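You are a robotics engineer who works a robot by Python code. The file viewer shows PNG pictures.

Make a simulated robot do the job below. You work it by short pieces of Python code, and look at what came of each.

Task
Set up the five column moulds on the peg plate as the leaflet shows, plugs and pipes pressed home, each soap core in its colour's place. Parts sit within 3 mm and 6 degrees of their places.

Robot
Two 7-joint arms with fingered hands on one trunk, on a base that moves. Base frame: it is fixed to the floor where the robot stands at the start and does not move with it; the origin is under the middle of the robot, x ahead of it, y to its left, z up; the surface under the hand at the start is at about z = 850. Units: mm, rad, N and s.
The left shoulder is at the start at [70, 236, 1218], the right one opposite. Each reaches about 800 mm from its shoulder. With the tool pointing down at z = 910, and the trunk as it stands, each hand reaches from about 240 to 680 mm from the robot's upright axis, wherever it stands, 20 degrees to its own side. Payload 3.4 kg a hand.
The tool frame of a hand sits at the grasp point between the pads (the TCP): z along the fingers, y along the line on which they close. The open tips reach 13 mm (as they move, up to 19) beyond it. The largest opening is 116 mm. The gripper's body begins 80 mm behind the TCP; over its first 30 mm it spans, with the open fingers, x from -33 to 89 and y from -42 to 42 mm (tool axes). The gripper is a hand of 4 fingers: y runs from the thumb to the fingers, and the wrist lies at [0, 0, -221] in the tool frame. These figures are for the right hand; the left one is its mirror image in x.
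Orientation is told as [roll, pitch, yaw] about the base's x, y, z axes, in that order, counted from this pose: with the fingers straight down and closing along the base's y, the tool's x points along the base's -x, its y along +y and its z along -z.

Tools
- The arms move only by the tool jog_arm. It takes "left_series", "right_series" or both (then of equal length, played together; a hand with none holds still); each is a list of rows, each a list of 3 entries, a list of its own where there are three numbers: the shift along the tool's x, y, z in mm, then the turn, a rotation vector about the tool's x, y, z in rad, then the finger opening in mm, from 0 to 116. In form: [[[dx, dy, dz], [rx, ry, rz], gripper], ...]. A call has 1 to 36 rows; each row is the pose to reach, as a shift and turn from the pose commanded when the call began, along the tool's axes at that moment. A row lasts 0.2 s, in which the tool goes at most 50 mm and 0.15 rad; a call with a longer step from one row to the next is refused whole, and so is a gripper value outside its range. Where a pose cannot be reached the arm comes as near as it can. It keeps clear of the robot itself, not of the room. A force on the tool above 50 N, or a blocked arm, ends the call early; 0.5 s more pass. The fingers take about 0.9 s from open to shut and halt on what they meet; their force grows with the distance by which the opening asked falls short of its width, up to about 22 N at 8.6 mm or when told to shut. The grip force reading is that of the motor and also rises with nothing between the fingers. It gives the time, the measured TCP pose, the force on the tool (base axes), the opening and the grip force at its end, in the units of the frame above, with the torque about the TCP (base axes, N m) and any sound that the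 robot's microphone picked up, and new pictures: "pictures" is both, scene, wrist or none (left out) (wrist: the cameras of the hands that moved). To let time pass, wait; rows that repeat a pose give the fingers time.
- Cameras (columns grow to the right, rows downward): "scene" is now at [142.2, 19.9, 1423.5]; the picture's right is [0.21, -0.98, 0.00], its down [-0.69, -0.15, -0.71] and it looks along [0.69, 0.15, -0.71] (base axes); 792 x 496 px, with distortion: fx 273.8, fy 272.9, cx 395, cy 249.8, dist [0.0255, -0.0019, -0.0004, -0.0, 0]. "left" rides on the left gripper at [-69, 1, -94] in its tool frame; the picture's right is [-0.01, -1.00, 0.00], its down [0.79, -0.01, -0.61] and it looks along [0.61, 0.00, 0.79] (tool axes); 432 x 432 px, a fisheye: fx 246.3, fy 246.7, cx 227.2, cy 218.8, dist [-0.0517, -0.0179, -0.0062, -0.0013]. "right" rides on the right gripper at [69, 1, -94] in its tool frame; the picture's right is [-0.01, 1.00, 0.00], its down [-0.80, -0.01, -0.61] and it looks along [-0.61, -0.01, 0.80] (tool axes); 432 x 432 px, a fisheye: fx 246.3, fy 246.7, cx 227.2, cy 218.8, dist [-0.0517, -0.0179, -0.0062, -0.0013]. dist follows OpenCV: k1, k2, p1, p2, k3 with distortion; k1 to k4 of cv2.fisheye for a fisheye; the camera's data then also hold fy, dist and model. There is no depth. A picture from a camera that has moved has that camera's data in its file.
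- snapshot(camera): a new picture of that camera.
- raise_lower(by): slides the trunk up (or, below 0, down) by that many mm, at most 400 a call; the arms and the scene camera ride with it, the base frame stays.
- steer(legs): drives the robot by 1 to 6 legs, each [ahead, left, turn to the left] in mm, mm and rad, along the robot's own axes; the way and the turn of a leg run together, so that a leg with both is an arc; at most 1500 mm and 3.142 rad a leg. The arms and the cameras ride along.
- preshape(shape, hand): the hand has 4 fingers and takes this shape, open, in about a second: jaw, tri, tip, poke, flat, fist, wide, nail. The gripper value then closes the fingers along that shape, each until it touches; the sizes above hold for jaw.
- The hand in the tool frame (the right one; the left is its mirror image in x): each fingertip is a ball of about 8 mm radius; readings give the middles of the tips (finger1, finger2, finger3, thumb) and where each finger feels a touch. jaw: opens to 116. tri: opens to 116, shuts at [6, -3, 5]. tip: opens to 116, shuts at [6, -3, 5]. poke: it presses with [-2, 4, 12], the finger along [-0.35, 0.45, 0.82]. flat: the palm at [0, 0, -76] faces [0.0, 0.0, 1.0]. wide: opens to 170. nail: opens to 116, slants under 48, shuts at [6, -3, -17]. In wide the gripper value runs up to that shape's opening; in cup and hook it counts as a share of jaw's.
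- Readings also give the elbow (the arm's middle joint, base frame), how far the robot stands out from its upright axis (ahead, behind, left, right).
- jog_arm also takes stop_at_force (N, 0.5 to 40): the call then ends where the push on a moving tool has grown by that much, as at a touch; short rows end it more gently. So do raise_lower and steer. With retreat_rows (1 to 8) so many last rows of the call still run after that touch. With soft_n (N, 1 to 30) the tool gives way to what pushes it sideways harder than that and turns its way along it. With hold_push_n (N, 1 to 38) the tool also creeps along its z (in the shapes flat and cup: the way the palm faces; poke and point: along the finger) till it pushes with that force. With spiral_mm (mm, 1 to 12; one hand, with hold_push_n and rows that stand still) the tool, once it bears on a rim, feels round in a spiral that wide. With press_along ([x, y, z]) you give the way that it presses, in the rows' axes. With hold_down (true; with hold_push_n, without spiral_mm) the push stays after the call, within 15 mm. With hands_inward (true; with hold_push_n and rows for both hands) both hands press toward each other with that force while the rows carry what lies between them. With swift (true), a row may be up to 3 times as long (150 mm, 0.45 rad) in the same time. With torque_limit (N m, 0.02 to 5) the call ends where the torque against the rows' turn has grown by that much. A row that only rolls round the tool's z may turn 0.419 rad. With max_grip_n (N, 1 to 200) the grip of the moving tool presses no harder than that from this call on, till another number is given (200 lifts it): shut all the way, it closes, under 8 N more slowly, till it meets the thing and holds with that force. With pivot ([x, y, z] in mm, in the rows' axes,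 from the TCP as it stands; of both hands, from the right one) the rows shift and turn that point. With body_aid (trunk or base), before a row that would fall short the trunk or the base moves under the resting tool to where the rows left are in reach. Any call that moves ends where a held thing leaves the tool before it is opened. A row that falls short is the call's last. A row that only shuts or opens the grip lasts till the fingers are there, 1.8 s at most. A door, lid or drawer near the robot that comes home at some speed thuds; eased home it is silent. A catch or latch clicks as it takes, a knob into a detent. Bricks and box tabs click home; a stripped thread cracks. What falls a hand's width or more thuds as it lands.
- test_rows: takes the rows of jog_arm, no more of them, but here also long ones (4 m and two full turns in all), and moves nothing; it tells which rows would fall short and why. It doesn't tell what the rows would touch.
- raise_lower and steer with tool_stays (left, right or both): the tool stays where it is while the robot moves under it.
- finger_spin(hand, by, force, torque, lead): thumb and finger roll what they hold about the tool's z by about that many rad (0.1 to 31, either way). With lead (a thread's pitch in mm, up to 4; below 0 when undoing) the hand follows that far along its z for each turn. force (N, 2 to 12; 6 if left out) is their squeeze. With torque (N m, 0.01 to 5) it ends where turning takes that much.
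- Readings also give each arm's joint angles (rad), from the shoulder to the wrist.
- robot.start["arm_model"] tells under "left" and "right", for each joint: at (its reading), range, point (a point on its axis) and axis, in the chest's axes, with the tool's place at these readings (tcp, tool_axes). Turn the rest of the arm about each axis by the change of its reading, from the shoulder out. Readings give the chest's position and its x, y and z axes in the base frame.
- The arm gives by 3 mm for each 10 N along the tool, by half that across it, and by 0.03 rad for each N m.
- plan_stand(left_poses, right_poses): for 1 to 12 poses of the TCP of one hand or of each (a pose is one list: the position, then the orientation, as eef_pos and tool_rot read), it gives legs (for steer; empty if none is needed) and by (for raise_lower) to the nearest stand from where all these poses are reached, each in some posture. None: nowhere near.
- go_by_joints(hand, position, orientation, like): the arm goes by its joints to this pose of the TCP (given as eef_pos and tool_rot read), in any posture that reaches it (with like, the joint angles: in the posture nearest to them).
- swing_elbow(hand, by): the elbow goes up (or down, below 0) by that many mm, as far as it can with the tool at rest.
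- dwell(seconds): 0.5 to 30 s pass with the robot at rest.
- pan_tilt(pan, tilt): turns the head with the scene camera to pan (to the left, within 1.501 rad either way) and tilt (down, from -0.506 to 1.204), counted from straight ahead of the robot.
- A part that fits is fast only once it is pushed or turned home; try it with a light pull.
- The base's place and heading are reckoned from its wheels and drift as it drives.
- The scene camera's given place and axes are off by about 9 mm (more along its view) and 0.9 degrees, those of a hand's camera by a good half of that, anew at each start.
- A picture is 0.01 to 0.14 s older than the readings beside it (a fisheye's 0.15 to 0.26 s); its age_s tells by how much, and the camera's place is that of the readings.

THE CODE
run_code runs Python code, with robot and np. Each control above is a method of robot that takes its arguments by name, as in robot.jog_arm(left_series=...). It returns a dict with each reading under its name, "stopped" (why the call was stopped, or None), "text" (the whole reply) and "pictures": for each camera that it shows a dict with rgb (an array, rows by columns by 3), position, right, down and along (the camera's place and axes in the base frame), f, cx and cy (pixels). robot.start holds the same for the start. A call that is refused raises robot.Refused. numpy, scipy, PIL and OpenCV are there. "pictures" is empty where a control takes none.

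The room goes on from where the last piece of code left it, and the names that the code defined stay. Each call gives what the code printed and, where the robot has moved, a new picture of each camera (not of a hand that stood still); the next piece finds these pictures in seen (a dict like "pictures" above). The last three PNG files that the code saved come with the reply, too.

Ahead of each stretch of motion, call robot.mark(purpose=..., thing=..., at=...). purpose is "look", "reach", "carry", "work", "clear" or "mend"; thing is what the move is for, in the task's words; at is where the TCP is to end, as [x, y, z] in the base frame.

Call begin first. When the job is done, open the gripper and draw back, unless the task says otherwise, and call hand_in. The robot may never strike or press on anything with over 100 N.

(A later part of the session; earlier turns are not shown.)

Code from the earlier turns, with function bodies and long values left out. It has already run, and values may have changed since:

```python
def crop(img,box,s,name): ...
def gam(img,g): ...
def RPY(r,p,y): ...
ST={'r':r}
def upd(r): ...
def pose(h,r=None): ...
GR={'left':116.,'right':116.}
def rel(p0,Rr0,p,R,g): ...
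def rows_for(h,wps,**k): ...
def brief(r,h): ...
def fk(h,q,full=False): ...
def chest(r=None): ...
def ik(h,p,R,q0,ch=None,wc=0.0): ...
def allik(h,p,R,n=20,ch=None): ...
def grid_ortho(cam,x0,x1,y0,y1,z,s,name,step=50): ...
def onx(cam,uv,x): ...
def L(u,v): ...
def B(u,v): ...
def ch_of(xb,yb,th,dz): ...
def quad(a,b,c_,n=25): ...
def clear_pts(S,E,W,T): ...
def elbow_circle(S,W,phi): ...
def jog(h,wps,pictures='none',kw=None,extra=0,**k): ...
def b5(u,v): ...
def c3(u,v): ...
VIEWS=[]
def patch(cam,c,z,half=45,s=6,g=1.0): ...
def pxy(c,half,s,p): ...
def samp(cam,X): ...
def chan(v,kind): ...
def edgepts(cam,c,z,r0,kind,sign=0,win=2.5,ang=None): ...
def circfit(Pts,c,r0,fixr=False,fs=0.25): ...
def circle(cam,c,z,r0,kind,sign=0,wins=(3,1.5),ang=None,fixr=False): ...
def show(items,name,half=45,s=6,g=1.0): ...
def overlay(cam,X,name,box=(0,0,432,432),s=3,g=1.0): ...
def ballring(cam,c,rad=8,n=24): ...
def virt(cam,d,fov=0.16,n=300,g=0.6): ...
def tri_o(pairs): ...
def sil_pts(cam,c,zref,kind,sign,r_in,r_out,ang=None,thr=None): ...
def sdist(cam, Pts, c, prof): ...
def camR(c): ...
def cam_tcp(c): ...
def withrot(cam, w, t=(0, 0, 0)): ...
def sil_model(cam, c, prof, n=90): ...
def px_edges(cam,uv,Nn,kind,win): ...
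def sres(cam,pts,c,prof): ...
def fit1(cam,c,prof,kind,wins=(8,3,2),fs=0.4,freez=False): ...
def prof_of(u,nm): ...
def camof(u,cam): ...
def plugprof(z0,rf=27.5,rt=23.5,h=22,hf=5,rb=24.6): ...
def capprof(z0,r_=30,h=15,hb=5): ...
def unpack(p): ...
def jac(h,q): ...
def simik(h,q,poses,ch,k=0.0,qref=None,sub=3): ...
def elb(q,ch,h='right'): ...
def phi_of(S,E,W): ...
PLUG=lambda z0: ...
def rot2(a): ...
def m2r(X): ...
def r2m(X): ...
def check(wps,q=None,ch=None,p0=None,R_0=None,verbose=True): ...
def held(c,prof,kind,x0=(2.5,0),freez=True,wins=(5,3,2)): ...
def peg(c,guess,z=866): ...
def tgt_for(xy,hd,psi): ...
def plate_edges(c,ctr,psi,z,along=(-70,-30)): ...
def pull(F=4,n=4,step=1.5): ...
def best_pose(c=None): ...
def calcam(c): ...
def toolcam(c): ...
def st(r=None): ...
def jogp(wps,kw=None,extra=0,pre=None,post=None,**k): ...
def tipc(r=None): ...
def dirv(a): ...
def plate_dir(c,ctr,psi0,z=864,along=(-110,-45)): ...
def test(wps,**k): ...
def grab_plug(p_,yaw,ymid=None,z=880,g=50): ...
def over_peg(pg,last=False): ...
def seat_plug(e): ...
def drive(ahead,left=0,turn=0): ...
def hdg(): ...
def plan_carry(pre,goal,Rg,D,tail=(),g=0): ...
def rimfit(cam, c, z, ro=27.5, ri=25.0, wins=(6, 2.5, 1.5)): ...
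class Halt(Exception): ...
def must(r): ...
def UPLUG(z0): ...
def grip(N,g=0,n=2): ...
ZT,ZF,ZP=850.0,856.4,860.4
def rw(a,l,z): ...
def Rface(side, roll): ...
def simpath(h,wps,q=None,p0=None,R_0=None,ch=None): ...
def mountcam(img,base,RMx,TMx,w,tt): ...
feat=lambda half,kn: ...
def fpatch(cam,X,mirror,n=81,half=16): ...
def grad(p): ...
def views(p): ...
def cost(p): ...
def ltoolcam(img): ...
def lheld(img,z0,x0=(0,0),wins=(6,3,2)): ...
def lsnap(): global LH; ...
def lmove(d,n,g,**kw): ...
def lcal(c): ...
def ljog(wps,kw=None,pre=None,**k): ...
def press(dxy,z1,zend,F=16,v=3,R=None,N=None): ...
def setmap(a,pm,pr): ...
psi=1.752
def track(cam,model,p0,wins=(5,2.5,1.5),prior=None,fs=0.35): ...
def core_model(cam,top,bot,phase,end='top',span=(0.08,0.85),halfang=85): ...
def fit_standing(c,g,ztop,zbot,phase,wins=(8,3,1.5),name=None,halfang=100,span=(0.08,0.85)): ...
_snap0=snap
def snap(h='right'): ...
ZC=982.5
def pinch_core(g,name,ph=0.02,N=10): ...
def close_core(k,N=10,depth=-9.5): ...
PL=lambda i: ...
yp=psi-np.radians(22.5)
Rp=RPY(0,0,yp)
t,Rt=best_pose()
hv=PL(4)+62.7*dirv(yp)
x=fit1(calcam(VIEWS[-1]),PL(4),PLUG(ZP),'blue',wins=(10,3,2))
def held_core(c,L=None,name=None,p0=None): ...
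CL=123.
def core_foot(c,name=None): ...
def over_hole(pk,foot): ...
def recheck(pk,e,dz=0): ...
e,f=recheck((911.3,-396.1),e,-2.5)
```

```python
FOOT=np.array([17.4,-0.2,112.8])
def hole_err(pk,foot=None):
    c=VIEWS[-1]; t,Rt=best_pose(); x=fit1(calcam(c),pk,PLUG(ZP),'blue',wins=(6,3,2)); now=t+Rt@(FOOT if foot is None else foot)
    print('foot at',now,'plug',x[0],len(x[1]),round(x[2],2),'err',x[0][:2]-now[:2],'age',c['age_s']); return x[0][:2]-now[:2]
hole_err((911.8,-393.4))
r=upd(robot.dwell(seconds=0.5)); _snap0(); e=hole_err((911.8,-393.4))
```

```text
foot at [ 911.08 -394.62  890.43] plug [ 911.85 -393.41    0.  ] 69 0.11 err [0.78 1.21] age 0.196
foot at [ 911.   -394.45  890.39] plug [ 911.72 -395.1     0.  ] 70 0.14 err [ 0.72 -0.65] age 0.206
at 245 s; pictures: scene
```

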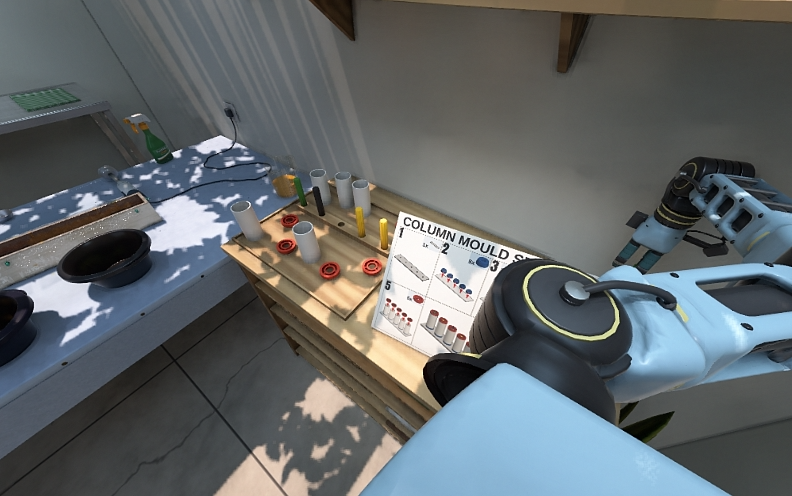

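```python
def snap(h='right'): return _snap0(h)
def settle():
    s0=ST['r']; r=robot.dwell(seconds=0.5); r['stopped']=r['stopped'] or None; upd(r); return _snap0()
def insert_core(e,foot,name):
    t,Rt=best_pose(); robot.mark(purpose="carry", thing=name, at=[t[0]+e[0],t[1]+e[1],985])
    r=press(e,t[2]-2.5,ZP+4+foot[2],F=4,v=3)
    t,Rt=best_pose(); print('foot z',(t+Rt@foot)[2]); return r
r=insert_core(e,FOOT,'green soap core')
print(held_core(VIEWS[-1],L=1)[0])
crop(gam(VIEWS[-1]['rgb'],0.7),(175,65,285,225),5,'a.png')
```

```text
tcp [ 916.48 -378.09  983.56] rpy [0.001, 0.006, 1.362] F [-0.3, 0.9, 0.7] w 13.5 ff 10.1 stop stopped in row 9 (right hand): the force on the tool changed by as muc heard None
  q [1.672, 2.496, -1.759, 1.148, -1.599, 1.424, 0.463] E [619.8, -421.7, 1253.8] chest z 1277.4 base [193.5, -301.2, 1.588] {}
foot z 870.8779428875049
[-16.78  -1.07   9.78 -18.21   0.17  -0.59 123.  ]
at 247 s; pictures: scene, right, a.png
```

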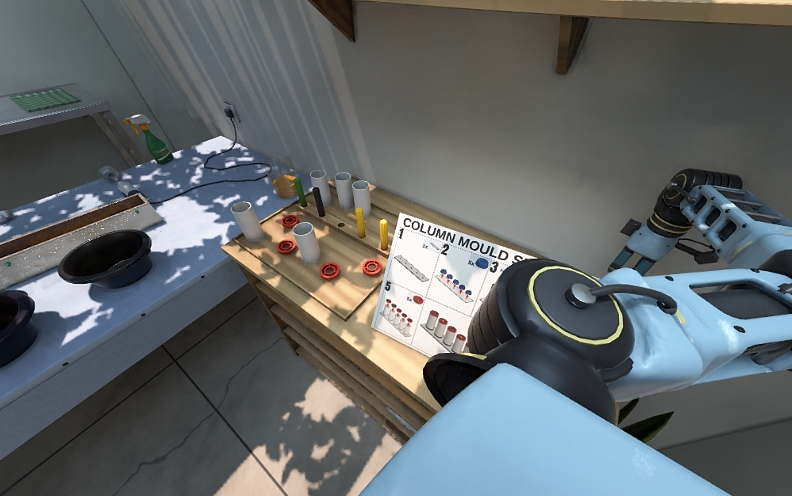

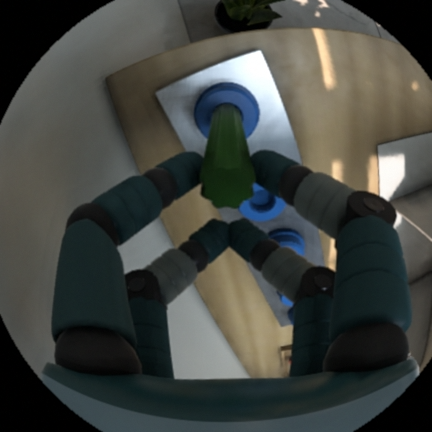

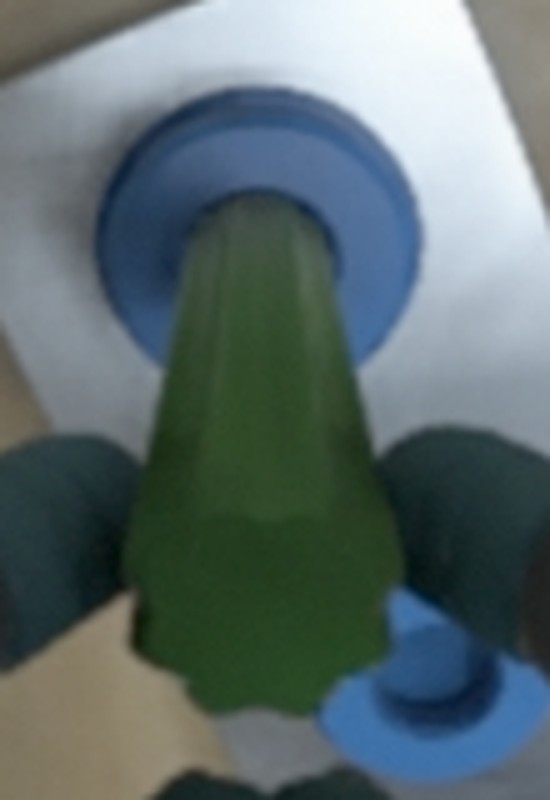

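```python
setmap(0.018,(847,-73),(851,-59))
def release_core(name):
    t,Rt=best_pose(); robot.mark(purpose="clear", thing=name, at=[t[0],t[1],1030])
    return must(jogp([((t[0],t[1],1028),Rt,42)],pre=42,v=22,ease=False))
r=release_core('green soap core')
yr=0.02+np.radians(67.5); cy1=m2r(np.array([726,172.])); T=cy1+19*dirv(yr); print(cy1)
W=[((870,-60,1035),None,42),((T[0],T[1],1014),RPY(0,0,yr),40)]
_=check(W+[((T[0],T[1],972),None,0)],verbose=False)
robot.mark(purpose="reach", thing="yellow soap core", at=[T[0],T[1],973])
r=must(jogp(W,v=38,blend=25)); settle(); st()
print(fit_standing(VIEWS[-1],cy1,ZC,872,0.02,wins=(12,5,3,1.5),name='a.png'))
```

```text
[725.61 183.78]
worst leaflet/shelf/limit/reach/hand [ 58.    70.     0.05 534.08  64.05] end E [ 665.  -89. 1257.] phi 80 [ 1.45  1.15 -1.7   1.   -1.49  1.35  1.81]
tcp [ 734.98  202.64 1015.1 ] rpy [-0.002, -0.004, 1.196] F [0.2, 0.5, 0.9] w 41.0 ff 0.0 stop None heard None
  q [1.511, 1.199, -1.623, 1.061, -1.543, 1.463, 1.827] E [667.0, -94.5, 1270.5] chest z 1277.8 base [193.5, -301.1, 1.588] {'right_mean force': [-0.05, -0.1, -0.06]}
(array([729.89, 181.23,  -0.06,   0.08,  -0.08,   0.05]), 0.21, 0.87)
at 255 s; pictures: scene, right, a.png
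```

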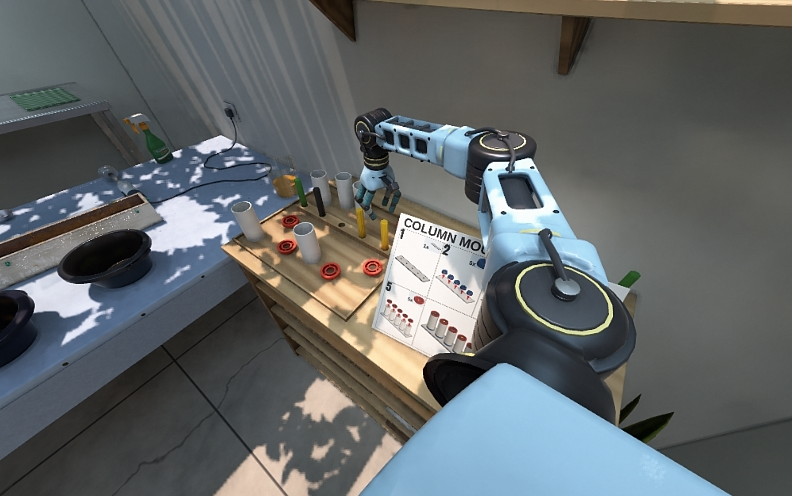

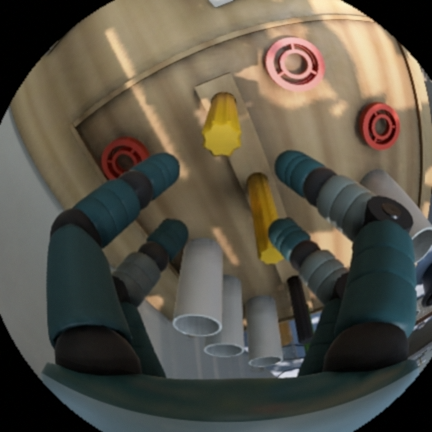

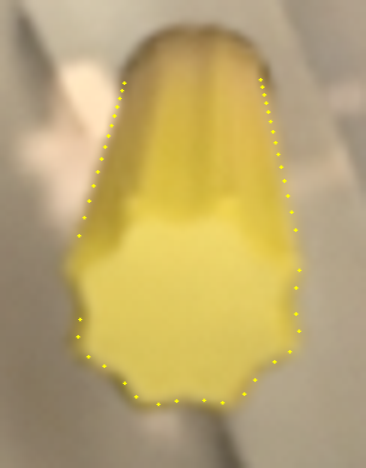

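```python
def pick_core(g,name,ph=0.02,N=10):
    y=ph+np.radians(67.5); T=np.array(g[:2])+18.6*dirv(y)
    robot.mark(purpose="reach", thing=name, at=[T[0],T[1],ZC-10])
    must(jogp([((T[0],T[1],ZC+18),RPY(0,0,y),40),((T[0],T[1],ZC-9),None,40)],v=16,blend=4)); settle()
    p,e,fr=fit_standing(VIEWS[-1],g,ZC,872,ph,wins=(6,3,1.5),name='a.png'); t,Rt=best_pose(); k=Rt.T@(np.r_[p[:2],ZC+p[2]]-t); print('core top in tool',k,e,fr)
    if np.linalg.norm(k-[19,0,-9.5])>5 or fr<0.55: raise Halt('core not where expected')
    r=close_core(k-[-0.6,0,0],N)
    if not (r.get('right_touch') and r['right_touch'][0] and r['right_touch'][3] and 10<r['right_grip_width']<18): raise Halt('no pinch')
def lift_core(name,i):
    t,Rt=best_pose(); robot.mark(purpose="carry", thing=name, at=[PL(i)[0]+4,PL(i)[1]+17,984])
    return t,Rt
PL=lambda i: np.array([911.7,-395.1])+85*(4-i)*dirv(psi)
psi=1.748; yp=psi-np.radians(22.5); Rp=RPY(0,0,yp)
pick_core((729.9,181.2),'yellow soap core')
t,Rt=lift_core('yellow soap core',3); hv=PL(3)+17.4*dirv(yp)
W=[((t[0],t[1],1018),Rt,0),((t[0]+12,t[1]-12,1024),Rt,0),((845,0,1024),Rp,0),((hv[0]+8,hv[1]+42,1018),Rp,0)]
_=check(W+[((hv[0],hv[1],982),None,0)],verbose=False)
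r=must(jogp(W[:1],v=13)); r=must(jogp(W[1:],v=32,blend=20)); settle(); st()
f=core_foot(VIEWS[-1],'a.png'); print(f); x=fit1(calcam(VIEWS[-1]),PL(3),PLUG(ZP),'blue',wins=(10,3,2)); print(x[0],len(x[1]),x[2])
```

```text
core top in tool [ 18.01  -1.31 -10.46] 0.18 0.84
tcp [737.67 198.27 974.35] rpy [0.003, 0.005, 1.196] F [-0.2, -1.1, 1.8] w 9.8 ff 8.6 stop None heard None
  q [1.457, 1.18, -1.696, 1.023, -1.485, 1.354, 1.801] E [664.8, -94.0, 1258.9] chest z 1277.5 base [193.5, -301.2, 1.588] {'right_mean force': [0.1, 0.0, -0.04]}
[[19.8, 19.1, 5.5], [-19.3, 6.8, 5.0], [-18.0, -6.3, 4.2], [18.4, -15.7, 4.8]] [[17.2, 13.1, 4.7], None, None, [18.6, -8.7, 5.2]]
Traceback (most recent call last):
  File "code110", line 15, in <module>
    pick_core((729.9,181.2),'yellow soap core')
    ~~~~~~~~~^^^^^^^^^^^^^^^^^^^^^^^^^^^^^^^^^^
  File "code110", line 9, in pick_core
    if not (r.get('right_touch') and r['right_touch'][0] and r['right_touch'][3] and 10<r['right_grip_width']<18): raise Halt('no pinch')
                                                                                                                   ^^^^^^^^^^^^^^^^^^^^^^
Halt: no pinch
at 259 s; pictures: scene, right, a.png
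```

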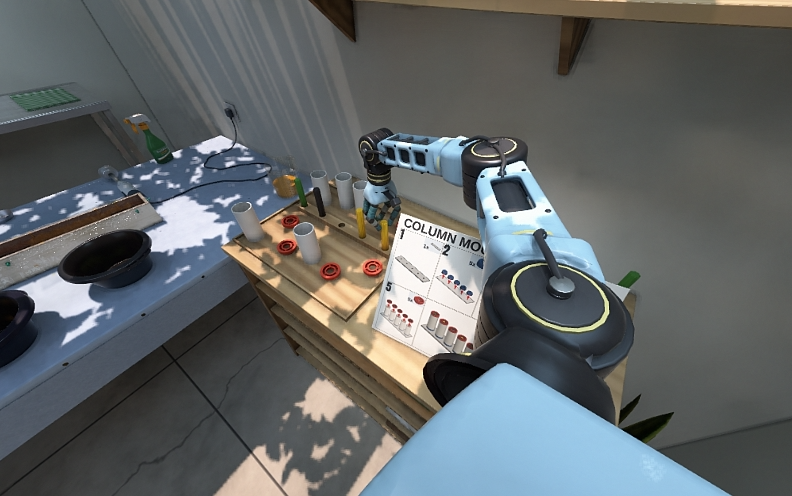

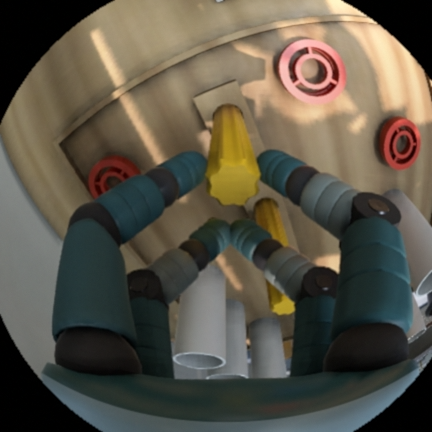

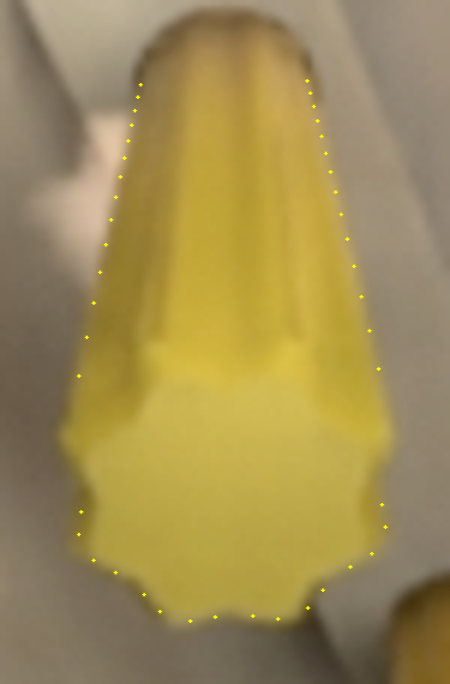

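```python
settle(); st(); r=ST['r']; print(r['right_fingertips'],r.get('right_touch'))
```

```text
tcp [737.77 198.32 973.96] rpy [0.003, 0.005, 1.196] F [0.5, -0.3, -0.3] w 10.8 ff 10.2 stop None heard None
  q [1.457, 1.18, -1.696, 1.023, -1.485, 1.354, 1.801] E [664.8, -94.0, 1258.9] chest z 1277.5 base [193.5, -301.2, 1.588] {'right_mean force': [0.08, 0.2, -0.1]}
[[19.6, 18.5, 3.5], [-18.5, 5.8, 4.1], [-19.0, -5.5, 5.6], [17.9, -14.8, 3.9]] [[18.2, 12.3, 4.2], None, None, [16.6, -10.4, 4.9]]
at 260 s; pictures: scene
```

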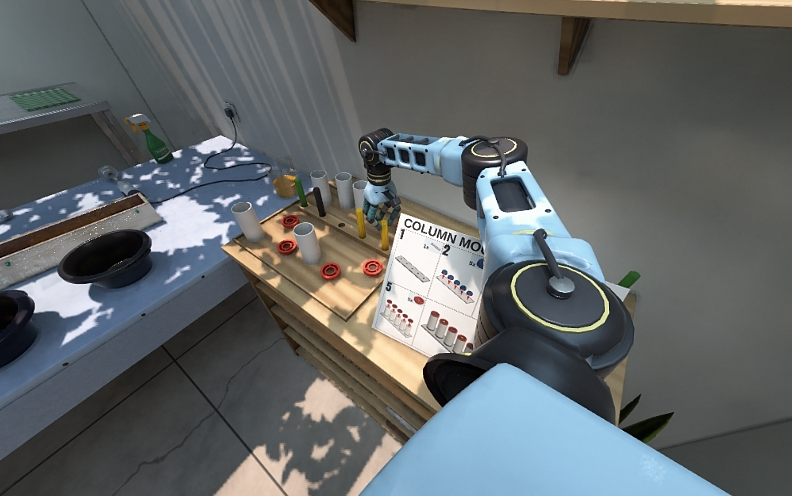

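```python
t,Rt=lift_core('yellow soap core',3); hv=PL(3)+17.4*dirv(yp)
W=[((t[0],t[1],1018),Rt,0),((t[0]+12,t[1]-12,1024),Rt,0),((845,0,1024),Rp,0),((hv[0]+4,hv[1]+30,1016),Rp,0)]
_=check(W+[((hv[0],hv[1],982),None,0)],verbose=False)
r=must(jogp(W[:1],v=13,kw=dict(max_grip_n=13))); st(); r=must(jogp(W[1:],v=32,blend=20)); settle(); st()
f=core_foot(VIEWS[-1],'a.png'); print(f); x=fit1(calcam(VIEWS[-1]),PL(3),PLUG(ZP),'blue',wins=(10,3,2)); print(x[0],len(x[1]),x[2])
```

```text
worst leaflet/shelf/limit/reach/hand [ 62.    86.     0.11 532.22  69.14] end E [ 627. -416. 1263.] phi 83 [ 1.61  2.45 -1.79  1.38 -1.57  1.37  0.73]
tcp [ 738.22  198.68 1016.21] rpy [0.003, 0.005, 1.196] F [-0.4, 0.5, -0.5] w 10.7 ff 13.5 stop None heard None
  q [1.539, 1.208, -1.665, 1.058, -1.518, 1.459, 1.813] E [668.1, -98.2, 1270.4] chest z 1277.5 base [193.5, -301.2, 1.588] {}
tcp [ 902.35 -263.26 1017.18] rpy [-0.005, 0.001, 1.355] F [0.4, -0.1, -1.2] w 9.8 ff 13.0 stop None heard None
  q [1.573, 2.416, -1.682, 1.419, -1.562, 1.459, 0.81] E [633.7, -407.6, 1275.6] chest z 1275.8 base [193.5, -301.2, 1.588] {'right_mean force': [0.18, 0.12, -0.62]}
(array([ 16.84,   1.39, 113.65]), array([16.8 ,  0.64, -9.35]), 0.13, 0.88)
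[ 898.27 -310.49   -0.  ] 90 0.10766814274278012
at 267 s; pictures: scene, right, a.png
```

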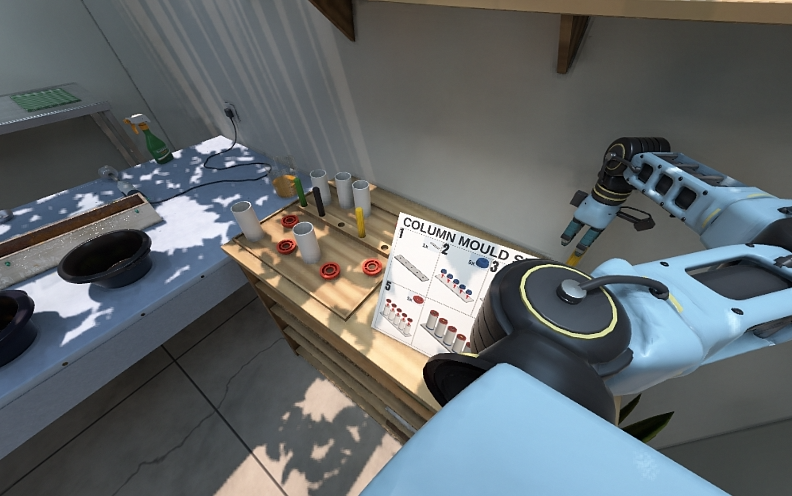

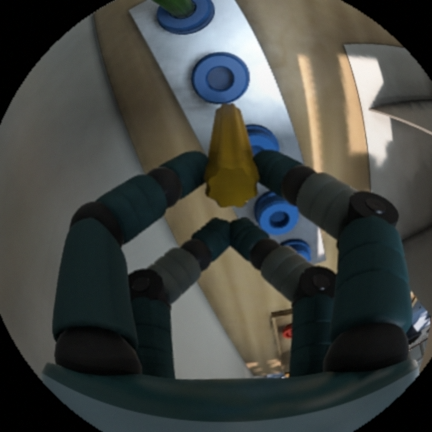

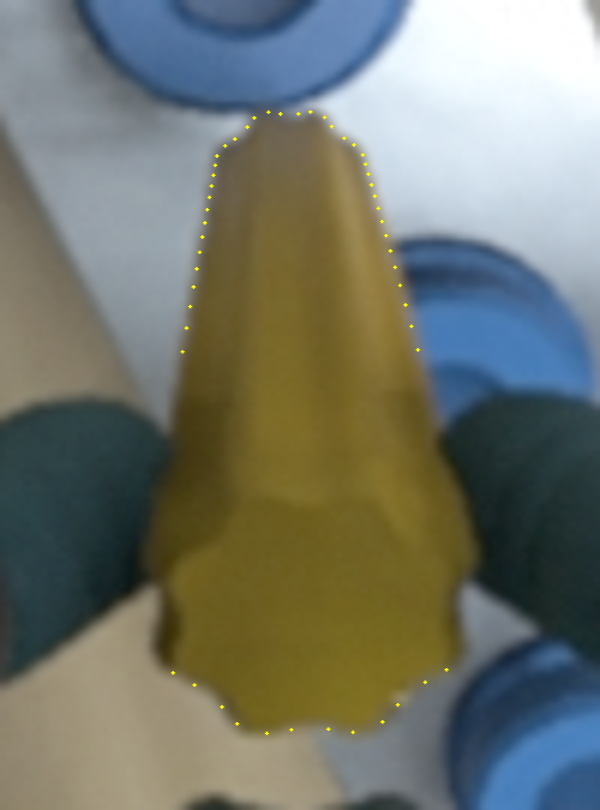

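```python
def place_core(pk,foot,name):
    T=tgt_for(pk,foot,yp)
    must(jogp([((T[0],T[1],ZP+24.3+13+foot[2]),Rp,0),((T[0],T[1],ZP+24.3+7+foot[2]),None,0)],v=18,blend=4)); settle(); st()
    e=hole_err(pk,foot)
    if np.linalg.norm(e)>3.5: raise Halt('off')
    r=insert_core(e,foot,name); t,Rt=best_pose(); z=(t+Rt@foot)[2]
    crop(gam(VIEWS[-1]['rgb'],0.7),(175,65,285,225),4,'a.png')
    if not (867<z<875): raise Halt('not in')
    return t+Rt@foot
ft=place_core(x[0][:2],f[0],'yellow soap core'); print(ft)
```

```text
tcp [ 903.14 -295.85 1005.09] rpy [0.003, -0.005, 1.356] F [-0.3, 0.5, -0.8] w 9.8 ff 13.5 stop None heard None
  q [1.583, 2.459, -1.719, 1.375, -1.548, 1.429, 0.721] E [626.5, -418.3, 1269.5] chest z 1275.8 base [193.5, -301.2, 1.588] {'right_mean force': [0.22, -0.13, -0.45]}
foot at [ 897.99 -311.4   891.37] plug [ 897.81 -312.03   -0.  ] 68 0.08 err [-0.18 -0.62] age 0.203
tcp [ 904.98 -296.12  985.24] rpy [0.003, -0.002, 1.356] F [-0.3, 0.4, 1.1] w 9.8 ff 13.2 stop stopped in row 10 (right hand): the force on the tool changed by as mu heard None
  q [1.62, 2.447, -1.773, 1.351, -1.567, 1.395, 0.714] E [627.5, -415.1, 1264.6] chest z 1274.4 base [193.5, -301.2, 1.588] {}
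foot z 871.559342364148
[ 899.72 -311.94  871.56]
at 271 s; pictures: scene, right, a.png
```

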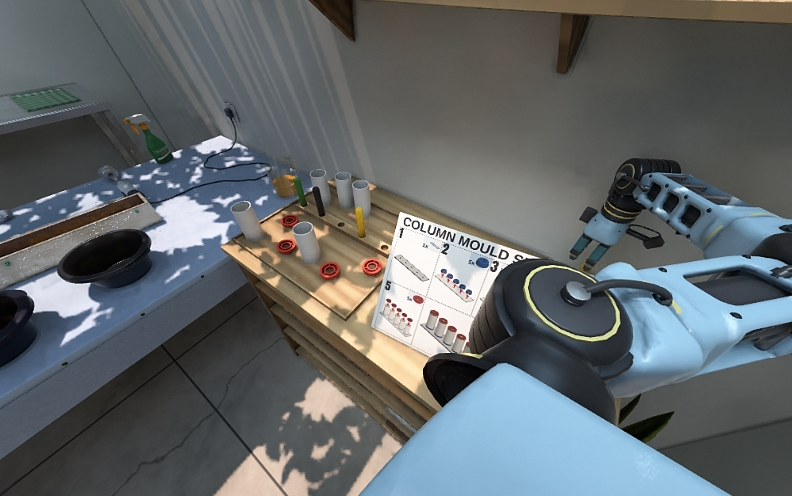

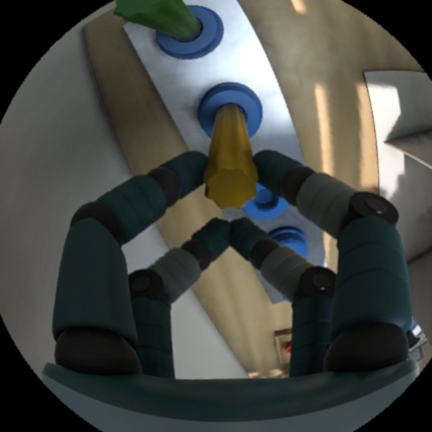

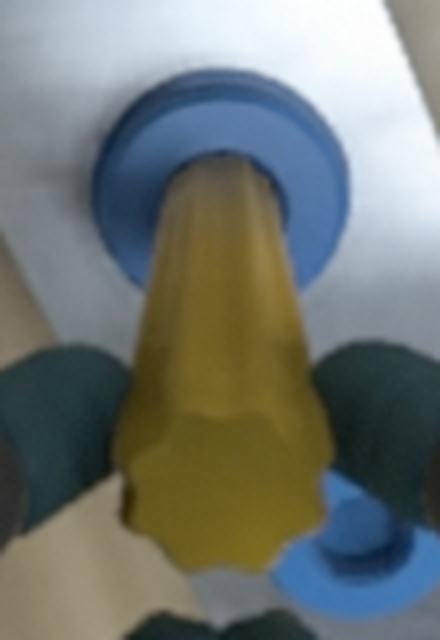

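```python
r=release_core('yellow soap core')
cb=np.array([724.6,461.]); T=cb+19*dirv(yr); D=275
robot.mark(purpose="reach", thing="black soap core", at=[T[0],T[1],973])
W=plan_carry([((870,-60,1032),None,42)],(T[0],T[1],1020),RPY(0,0,yr),D,[((T[0],T[1],972),None,0),((T[0],T[1],1020),None,0),((790,270,1022),None,0),((870,0,1022),Rp,0),((PL(2)[0]+4,PL(2)[1]+17,1015),None,0),((PL(2)[0]+4,PL(2)[1]+17,982),None,0)],g=40)
r=must(jogp(W,v=38,blend=25)); r=must(drive(D)); settle()
print(fit_standing(VIEWS[-1],cb,ZC,872,0.02,wins=(14,5,3,1.5),name='a.png'))
```

```text
worst leaflet/shelf/limit/reach/hand [ 66.    73.     0.12 533.35  65.98] end E [ 666.  -92. 1266.] phi 86 [ 1.52  1.16 -1.61  1.01 -1.54  1.49  1.8 ]
drive clearance [ 66.   117.    65.98]
worst leaflet/shelf/limit/reach/hand [ 64.    81.    -0.1  536.5  136.79] end E [ 587. -177. 1254.] phi 83 [ 1.63  2.63 -1.77  1.02 -1.53  1.4   0.2 ]
tcp [ 727.12  488.71 1020.86] rpy [-0.004, 0.003, 1.207] F [-0.1, -0.6, -1.3] w 40.8 ff 0.0 stop None heard None
  q [1.47, 1.187, -1.538, 1.035, -1.578, 1.501, 1.81] E [661.5, 190.1, 1266.1] chest z 1277.6 base [183.2, -22.5, 1.595] {}
(array([727.12, 456.78,   1.28,  -0.14,  -0.87,   0.04]), 0.06, 0.78)
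at 280 s; pictures: scene, right, left, a.png
```

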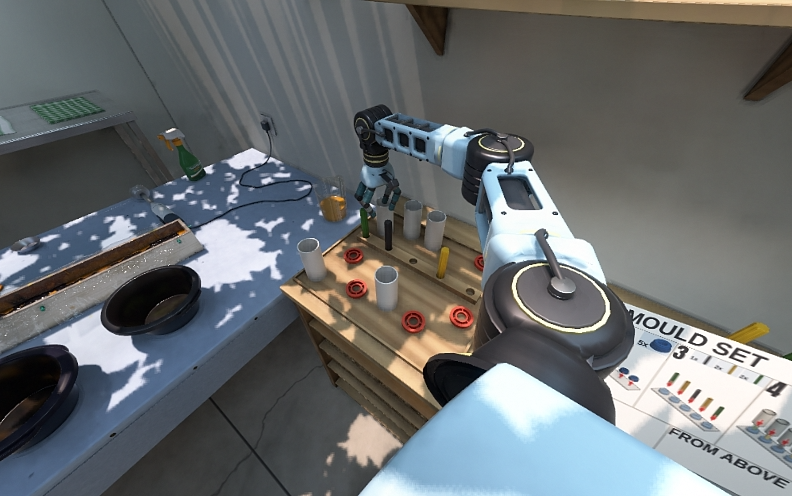

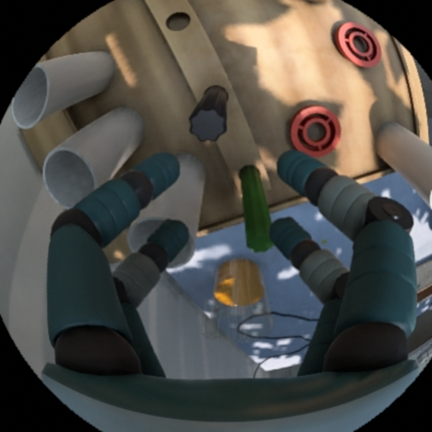

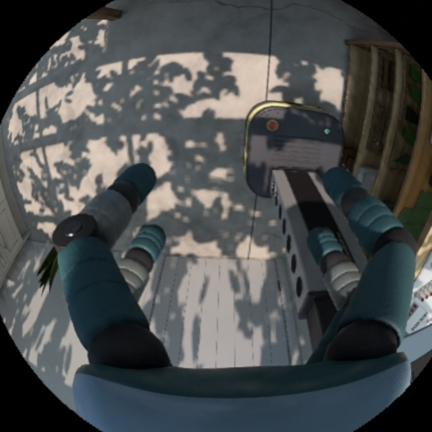

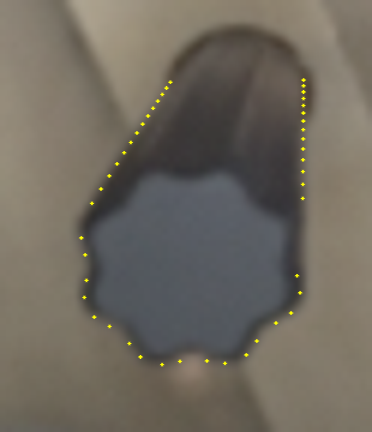

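```python
robot.mark(purpose="reach", thing="black soap core", at=[734,474,973])
r=must(upd(robot.swing_elbow(hand='right',by=45))); settle(); st()
p,e,fr=fit_standing(VIEWS[-1],(727.1,456.8),ZC,872,0.025,wins=(8,3,1.5)); print(p,e,fr)
def pick_core(g,name,ph=0.025,N=13):
    y=ph+np.radians(67.5); T=np.array(g[:2])+18.6*dirv(y)
    robot.mark(purpose="reach", thing=name, at=[T[0],T[1],ZC-10])
    must(jogp([((T[0],T[1],ZC+18),RPY(0,0,y),40),((T[0],T[1],ZC-9.5),None,40)],v=16,blend=4)); settle()
    p,e,fr=fit_standing(VIEWS[-1],g,ZC,872,ph,wins=(6,3,1.5),name='a.png'); t,Rt=best_pose(); k=Rt.T@(np.r_[p[:2],ZC+p[2]]-t); print('core top in tool',k,e,fr)
    if np.linalg.norm(k-[18.5,0,-9.5])>5 or fr<0.55: raise Halt('core not where expected')
    d=k-[18.4,0,-9.5]
    if np.abs(d[:2]).max()<1.6 and abs(d[2])<3: r=grip(N,n=4)
    else: r=close_core(k+[0.6,0,0],N)
    if not (r.get('right_touch') and r['right_touch'][0] and r['right_touch'][3] and r['right_fingertips'][0][1]-r['right_fingertips'][3][1]>25): raise Halt('no pinch')
pick_core(p[:2],'black soap core')
t,Rt=best_pose(); hv=PL(2)+17.4*dirv(yp)
W=[((t[0],t[1],1018),Rt,0),((t[0]+8,t[1]-60,1024),Rt,0),((t[0]+40,t[1]-110,1024),Rt,0),((790,250,1024),Rt,0),((862,0,1024),Rp,0),((hv[0]+4,hv[1]+36,1016),Rp,0)]
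_=check(W+[((hv[0],hv[1],1005),None,0),((hv[0],hv[1],982),None,0)],verbose=False)
```

```text
tcp [ 726.81  487.14 1021.63] rpy [-0.004, 0.002, 1.207] F [-0.6, 0.0, 1.1] w 40.8 ff 0.0 stop None heard None
  q [1.906, 1.127, -2.239, 1.035, -1.26, 1.339, 1.785] E [652.7, 195.5, 1307.2] chest z 1277.3 base [183.2, -22.4, 1.595] {'right_mean force': [0.05, -0.11, -0.49]}
[727.6  456.3    0.15  -0.19  -4.31  -2.8 ] 0.24 0.83
core top in tool [ 17.67   1.35 -10.26] 0.13 0.83
tcp [735.1  471.98 972.01] rpy [-0.004, 0.001, 1.207] F [-0.4, -0.2, 0.4] w 11.8 ff 12.4 stop None heard None
  q [1.742, 1.18, -2.133, 1.052, -1.309, 1.258, 1.777] E [659.3, 187.2, 1283.1] chest z 1275.6 base [183.2, -22.4, 1.595] {'right_mean force': [-0.08, -0.1, 0.0]}
  tips [[18.7, 19.6, 4.8], [-19.1, 4.6, 3.8], [-19.0, -4.9, 3.1], [18.2, -14.0, 3.5]] touch [[17.6, 12.4, 3.9], None, None, [17.9, -8.6, 4.1]] (array([ 3.06,  2.81, 22.79]), np.float64(3.8))
worst leaflet/shelf/limit/reach/hand [  7.    81.    -0.09 538.07 130.69] end E [ 585. -160. 1217.] phi 103 [ 1.83  2.64 -1.56  0.96 -1.84  1.55  0.14]
at 287 s; pictures: scene, right, a.png
```

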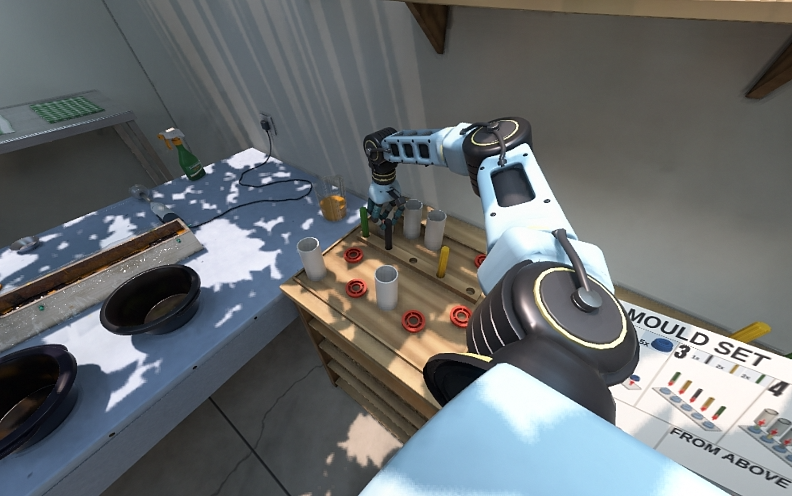

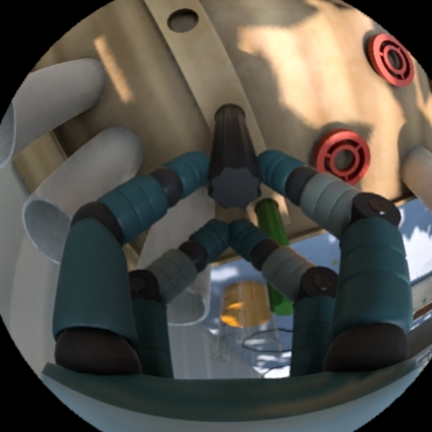

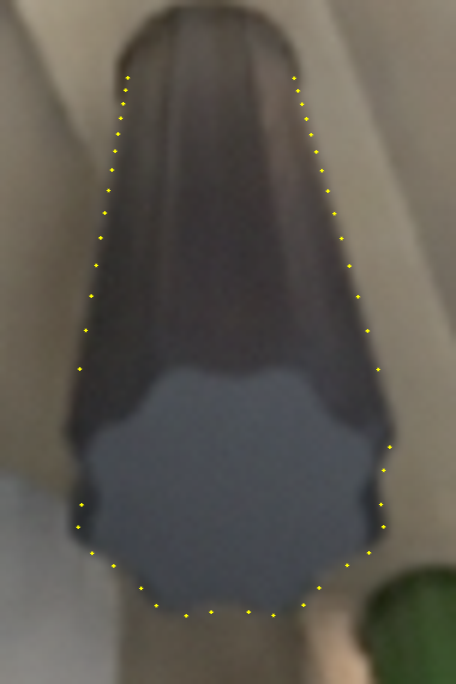

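```python
def swing_sim(q,dz,ch=None):
    ch=ch or chest(); q=np.array(q,float); t0,R_=fk('right',q); z0=elb(q,ch)[1][2]
    for i in range(200):
        t_,Rr,J=jac('right',q); n=np.linalg.svd(J)[2][-1]; g=elb(q+n*1e-3,ch)[1][2]-elb(q,ch)[1][2]
        q=q+n*0.02*np.sign(g*dz); q=simik('right',q,[(ch[1]@t0+ch[0],ch[1]@R_,0)],ch)[-1]
        if (elb(q,ch)[1][2]-z0-dz)*dz>=0: break
    return q
W1=[((t[0],t[1],1018),Rt,0),((t[0]+8,t[1]-60,1024),Rt,0),((t[0]+40,t[1]-110,1024),Rt,0),((790,250,1024),Rt,0),((845,80,1024),Rp,0)]
q=check(W1,verbose=False); q2=swing_sim(q,60); print(q2,elb(q2,chest())[1])
W2=[((hv[0]+4,hv[1]+36,1016),Rp,0)]
_=check(W2+[((hv[0],hv[1],1005),None,0),((hv[0],hv[1],982),None,0)],q=q2,p0=np.array([845,80,1024.]),R_0=Rp,verbose=False)
```

```text
worst leaflet/shelf/limit/reach/hand [  7.    87.     0.11 527.39 132.24] end E [ 621. -123. 1207.] phi 106 [ 1.91  2.46 -1.67  1.7  -1.82  1.72  1.05]
[ 1.59  2.44 -1.66  1.7  -1.6   1.49  1.08] [ 626.29 -130.89 1269.17]
worst leaflet/shelf/limit/reach/hand [ 60.    83.    -0.09 538.06 154.31] end E [ 587. -165. 1247.] phi 87 [ 1.68  2.63 -1.73  0.96 -1.59  1.43  0.16]
at 287 s; pictures: none, as the robot has not moved
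```

```python
q=check(W1[:1],verbose=False)
for dz in (-45,-65):
    q2=swing_sim(q,dz); print(q2,elb(q2,chest())[1])
    _=check(W1[1:]+W2+[((hv[0],hv[1],1005),None,0),((hv[0],hv[1],982),None,0)],q=q2,p0=np.array(W1[0][0]),R_0=Rt,verbose=False)
```

```text
worst leaflet/shelf/limit/reach/hand [118.    92.     0.44 527.74 296.93] end E [ 666.  181. 1294.] phi 73 [ 1.85  1.2  -2.12  1.09 -1.35  1.37  1.8 ]
[ 1.27  1.23 -1.26  1.09 -1.68  1.55  1.81] [ 667.59  175.26 1248.67]
worst leaflet/shelf/limit/reach/hand [ 78.    65.    -0.06 538.06 132.27] end E [ 594. -161. 1279.] phi 70 [ 1.51  2.59 -1.91  0.96 -1.31  1.3   0.14]
[ 1.05  1.19 -0.92  1.09 -1.82  1.63  1.79] [ 664.19  176.09 1228.78]
worst leaflet/shelf/limit/reach/hand [ 63.    42.    -0.02 538.06 132.27] end E [ 602. -154. 1299.] phi 58 [ 1.4   2.55 -2.04  0.96 -1.11  1.21  0.11]
at 287 s; pictures: none, as the robot has not moved
```

```python
robot.mark(purpose="carry", thing="black soap core", at=[hv[0],hv[1],984])
r=must(jogp(W1[:1],v=13)); st()
dz=1254-r['right_elbow'][2]
r=must(upd(robot.swing_elbow(hand='right',by=float(dz)))); snap(); st()
D=-140; t,Rt=best_pose()
W=plan_carry([((t[0]+8,t[1]-60,1024),Rt,0),((t[0]+40,t[1]-110,1024),Rt,0),((790,250,1024),Rt,0),((860,30,1024),Rp,0)],(hv[0]+4,hv[1]+40,1016),Rp,D,[((hv[0],hv[1],1005),None,0),((hv[0],hv[1],982),None,0)])
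```

```text
tcp [ 735.43  471.61 1018.99] rpy [-0.003, -0.001, 1.206] F [0.3, -0.3, -0.1] w 11.8 ff 13.1 stop None heard None
  q [1.852, 1.22, -2.101, 1.103, -1.367, 1.379, 1.801] E [665.3, 175.9, 1293.6] chest z 1275.6 base [183.2, -22.4, 1.595] {}
tcp [ 734.8   472.58 1019.19] rpy [-0.004, 0.002, 1.206] F [0.5, 1.0, 0.3] w 11.8 ff 13.3 stop None heard None
  q [1.379, 1.244, -1.426, 1.096, -1.613, 1.51, 1.81] E [665.0, 172.2, 1259.5] chest z 1280.2 base [183.2, -22.4, 1.595] {}
worst leaflet/shelf/limit/reach/hand [ 85.    76.     0.06 518.18 131.66] end E [ 611. -143. 1307.] phi 74 [ 1.41  2.5  -1.75  1.42 -1.4   1.32  0.7 ]
drive clearance [111.    79.   161.27]
worst leaflet/shelf/limit/reach/hand [ 86.   110.     0.02 484.11 154.02] end E [ 606. -293. 1291.] phi 73 [ 1.48  2.55 -1.85  1.37 -1.42  1.26  0.6 ]
at 289 s; pictures: scene, right
```

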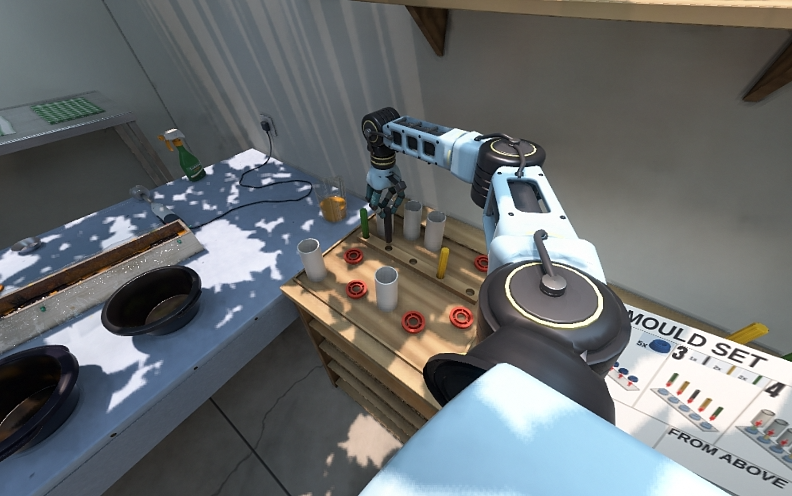

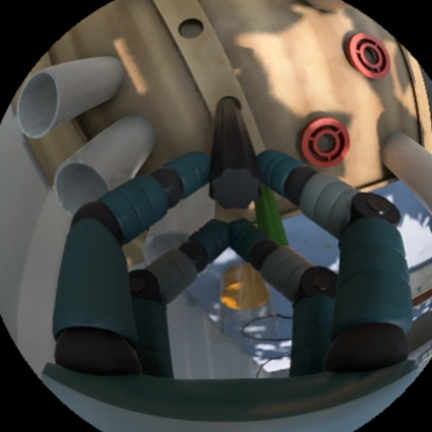

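```python
D=-200
W=plan_carry([((t[0]+8,t[1]-60,1024),Rt,0),((t[0]+40,t[1]-110,1024),Rt,0),((790,250,1024),Rt,0),((850,100,1024),Rp,0)],(hv[0]+4,hv[1]+40,1016),Rp,D,[((hv[0],hv[1],1005),None,0),((hv[0],hv[1],982),None,0)])
r=must(jogp(W,v=30,blend=14)); r=must(drive(D)); settle()
f=core_foot(VIEWS[-1],'a.png'); print(f); x=fit1(calcam(VIEWS[-1]),PL(2),PLUG(ZP),'blue',wins=(10,3,2)); print(x[0],len(x[1]),x[2])
```

```text
worst leaflet/shelf/limit/reach/hand [ 85.    76.     0.16 518.14 134.69] end E [ 630. -123. 1309.] phi 73 [ 1.39  2.4  -1.72  1.47 -1.4   1.32  0.85]
drive clearance [112.    79.   161.27]
worst leaflet/shelf/limit/reach/hand [ 91.   106.     0.1  470.96 154.02] end E [ 624. -336. 1297.] phi 72 [ 1.44  2.46 -1.83  1.45 -1.42  1.24  0.76]
tcp [ 890.53 -168.91 1014.26] rpy [0.003, -0.0, 1.35] F [-0.7, -0.3, 0.0] w 10.3 ff 13.0 stop None heard None
  q [1.374, 2.41, -1.724, 1.471, -1.388, 1.302, 0.84] E [631.9, -321.9, 1310.8] chest z 1279.4 base [190.2, -220.9, 1.591] {}
(array([ 16.58,   3.1 , 113.08]), array([16.31,  1.76, -9.92]), 0.09, 0.9)
[ 883.26 -229.18    0.  ] 90 0.1044694451189635
at 296 s; pictures: scene, right, left, a.png
```

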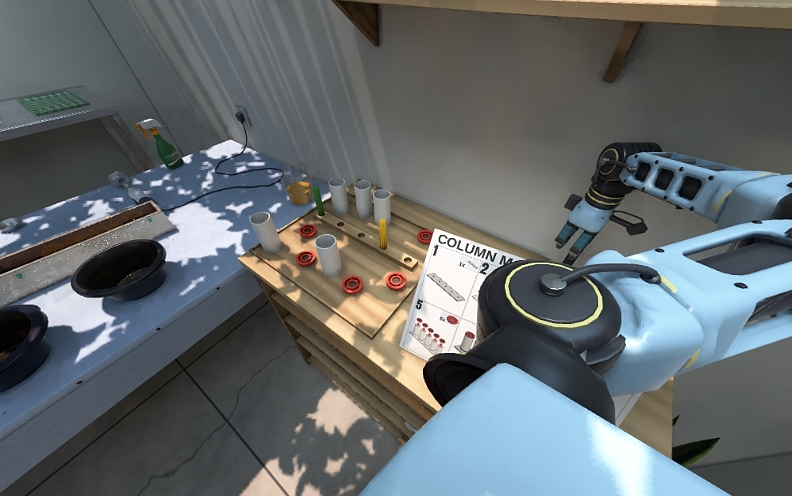

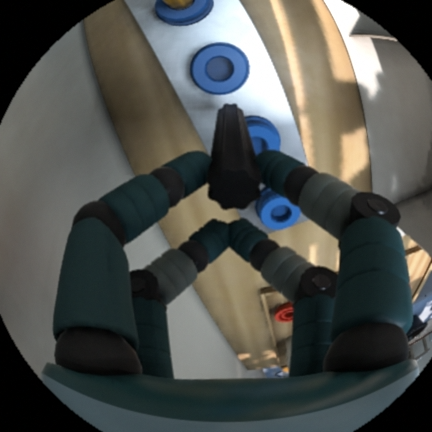

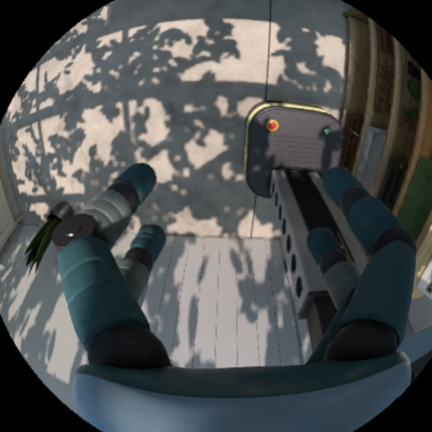

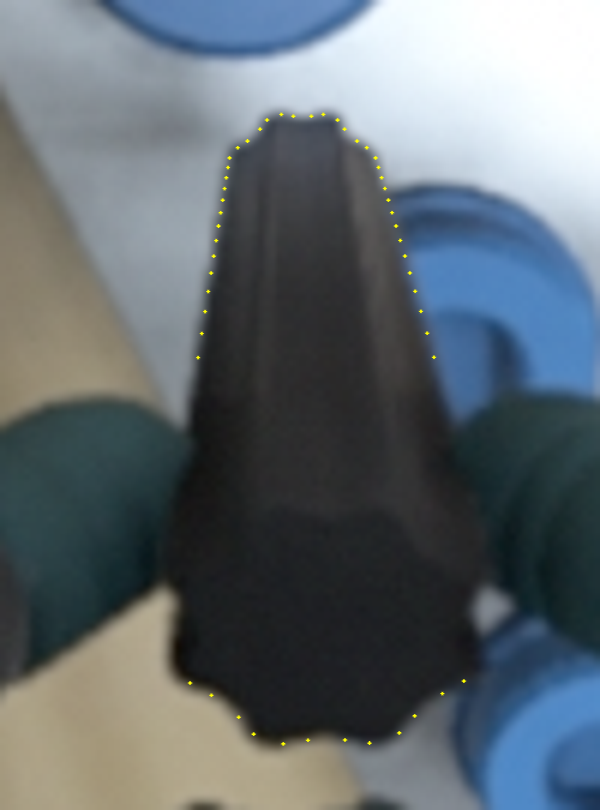

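```python
import inspect
robot.mark(purpose="carry", thing='black soap core', at=[float(v) for v in list(tgt_for(x[0][:2],f[0],yp)[:2])+[985]])
ft=place_core(x[0][:2],f[0],'black soap core'); print(ft)
```

```text
tcp [ 887.89 -213.56 1003.12] rpy [-0.005, 0.001, 1.356] F [0.4, -0.6, 0.4] w 10.3 ff 14.0 stop None heard None
  q [1.384, 2.477, -1.78, 1.456, -1.386, 1.265, 0.744] E [619.2, -334.3, 1310.6] chest z 1279.9 base [190.3, -221.1, 1.591] {'right_mean force': [-0.05, 0.08, -0.69]}
foot at [ 881.81 -229.29  890.04] plug [ 882.35 -229.59    0.  ] 71 0.11 err [ 0.53 -0.3 ] age 0.204
tcp [ 890.12 -213.77  983.68] rpy [-0.004, 0.003, 1.356] F [-0.3, -0.2, 1.5] w 10.3 ff 13.4 stop stopped in row 9 (right hand): the force on the tool changed by as muc heard None
  q [1.407, 2.452, -1.834, 1.428, -1.389, 1.225, 0.737] E [622.6, -331.9, 1305.3] chest z 1278.9 base [190.3, -221.1, 1.591] {}
foot z 870.634969743279
[ 883.97 -229.76  870.63]
at 301 s; pictures: scene, right, a.png
```

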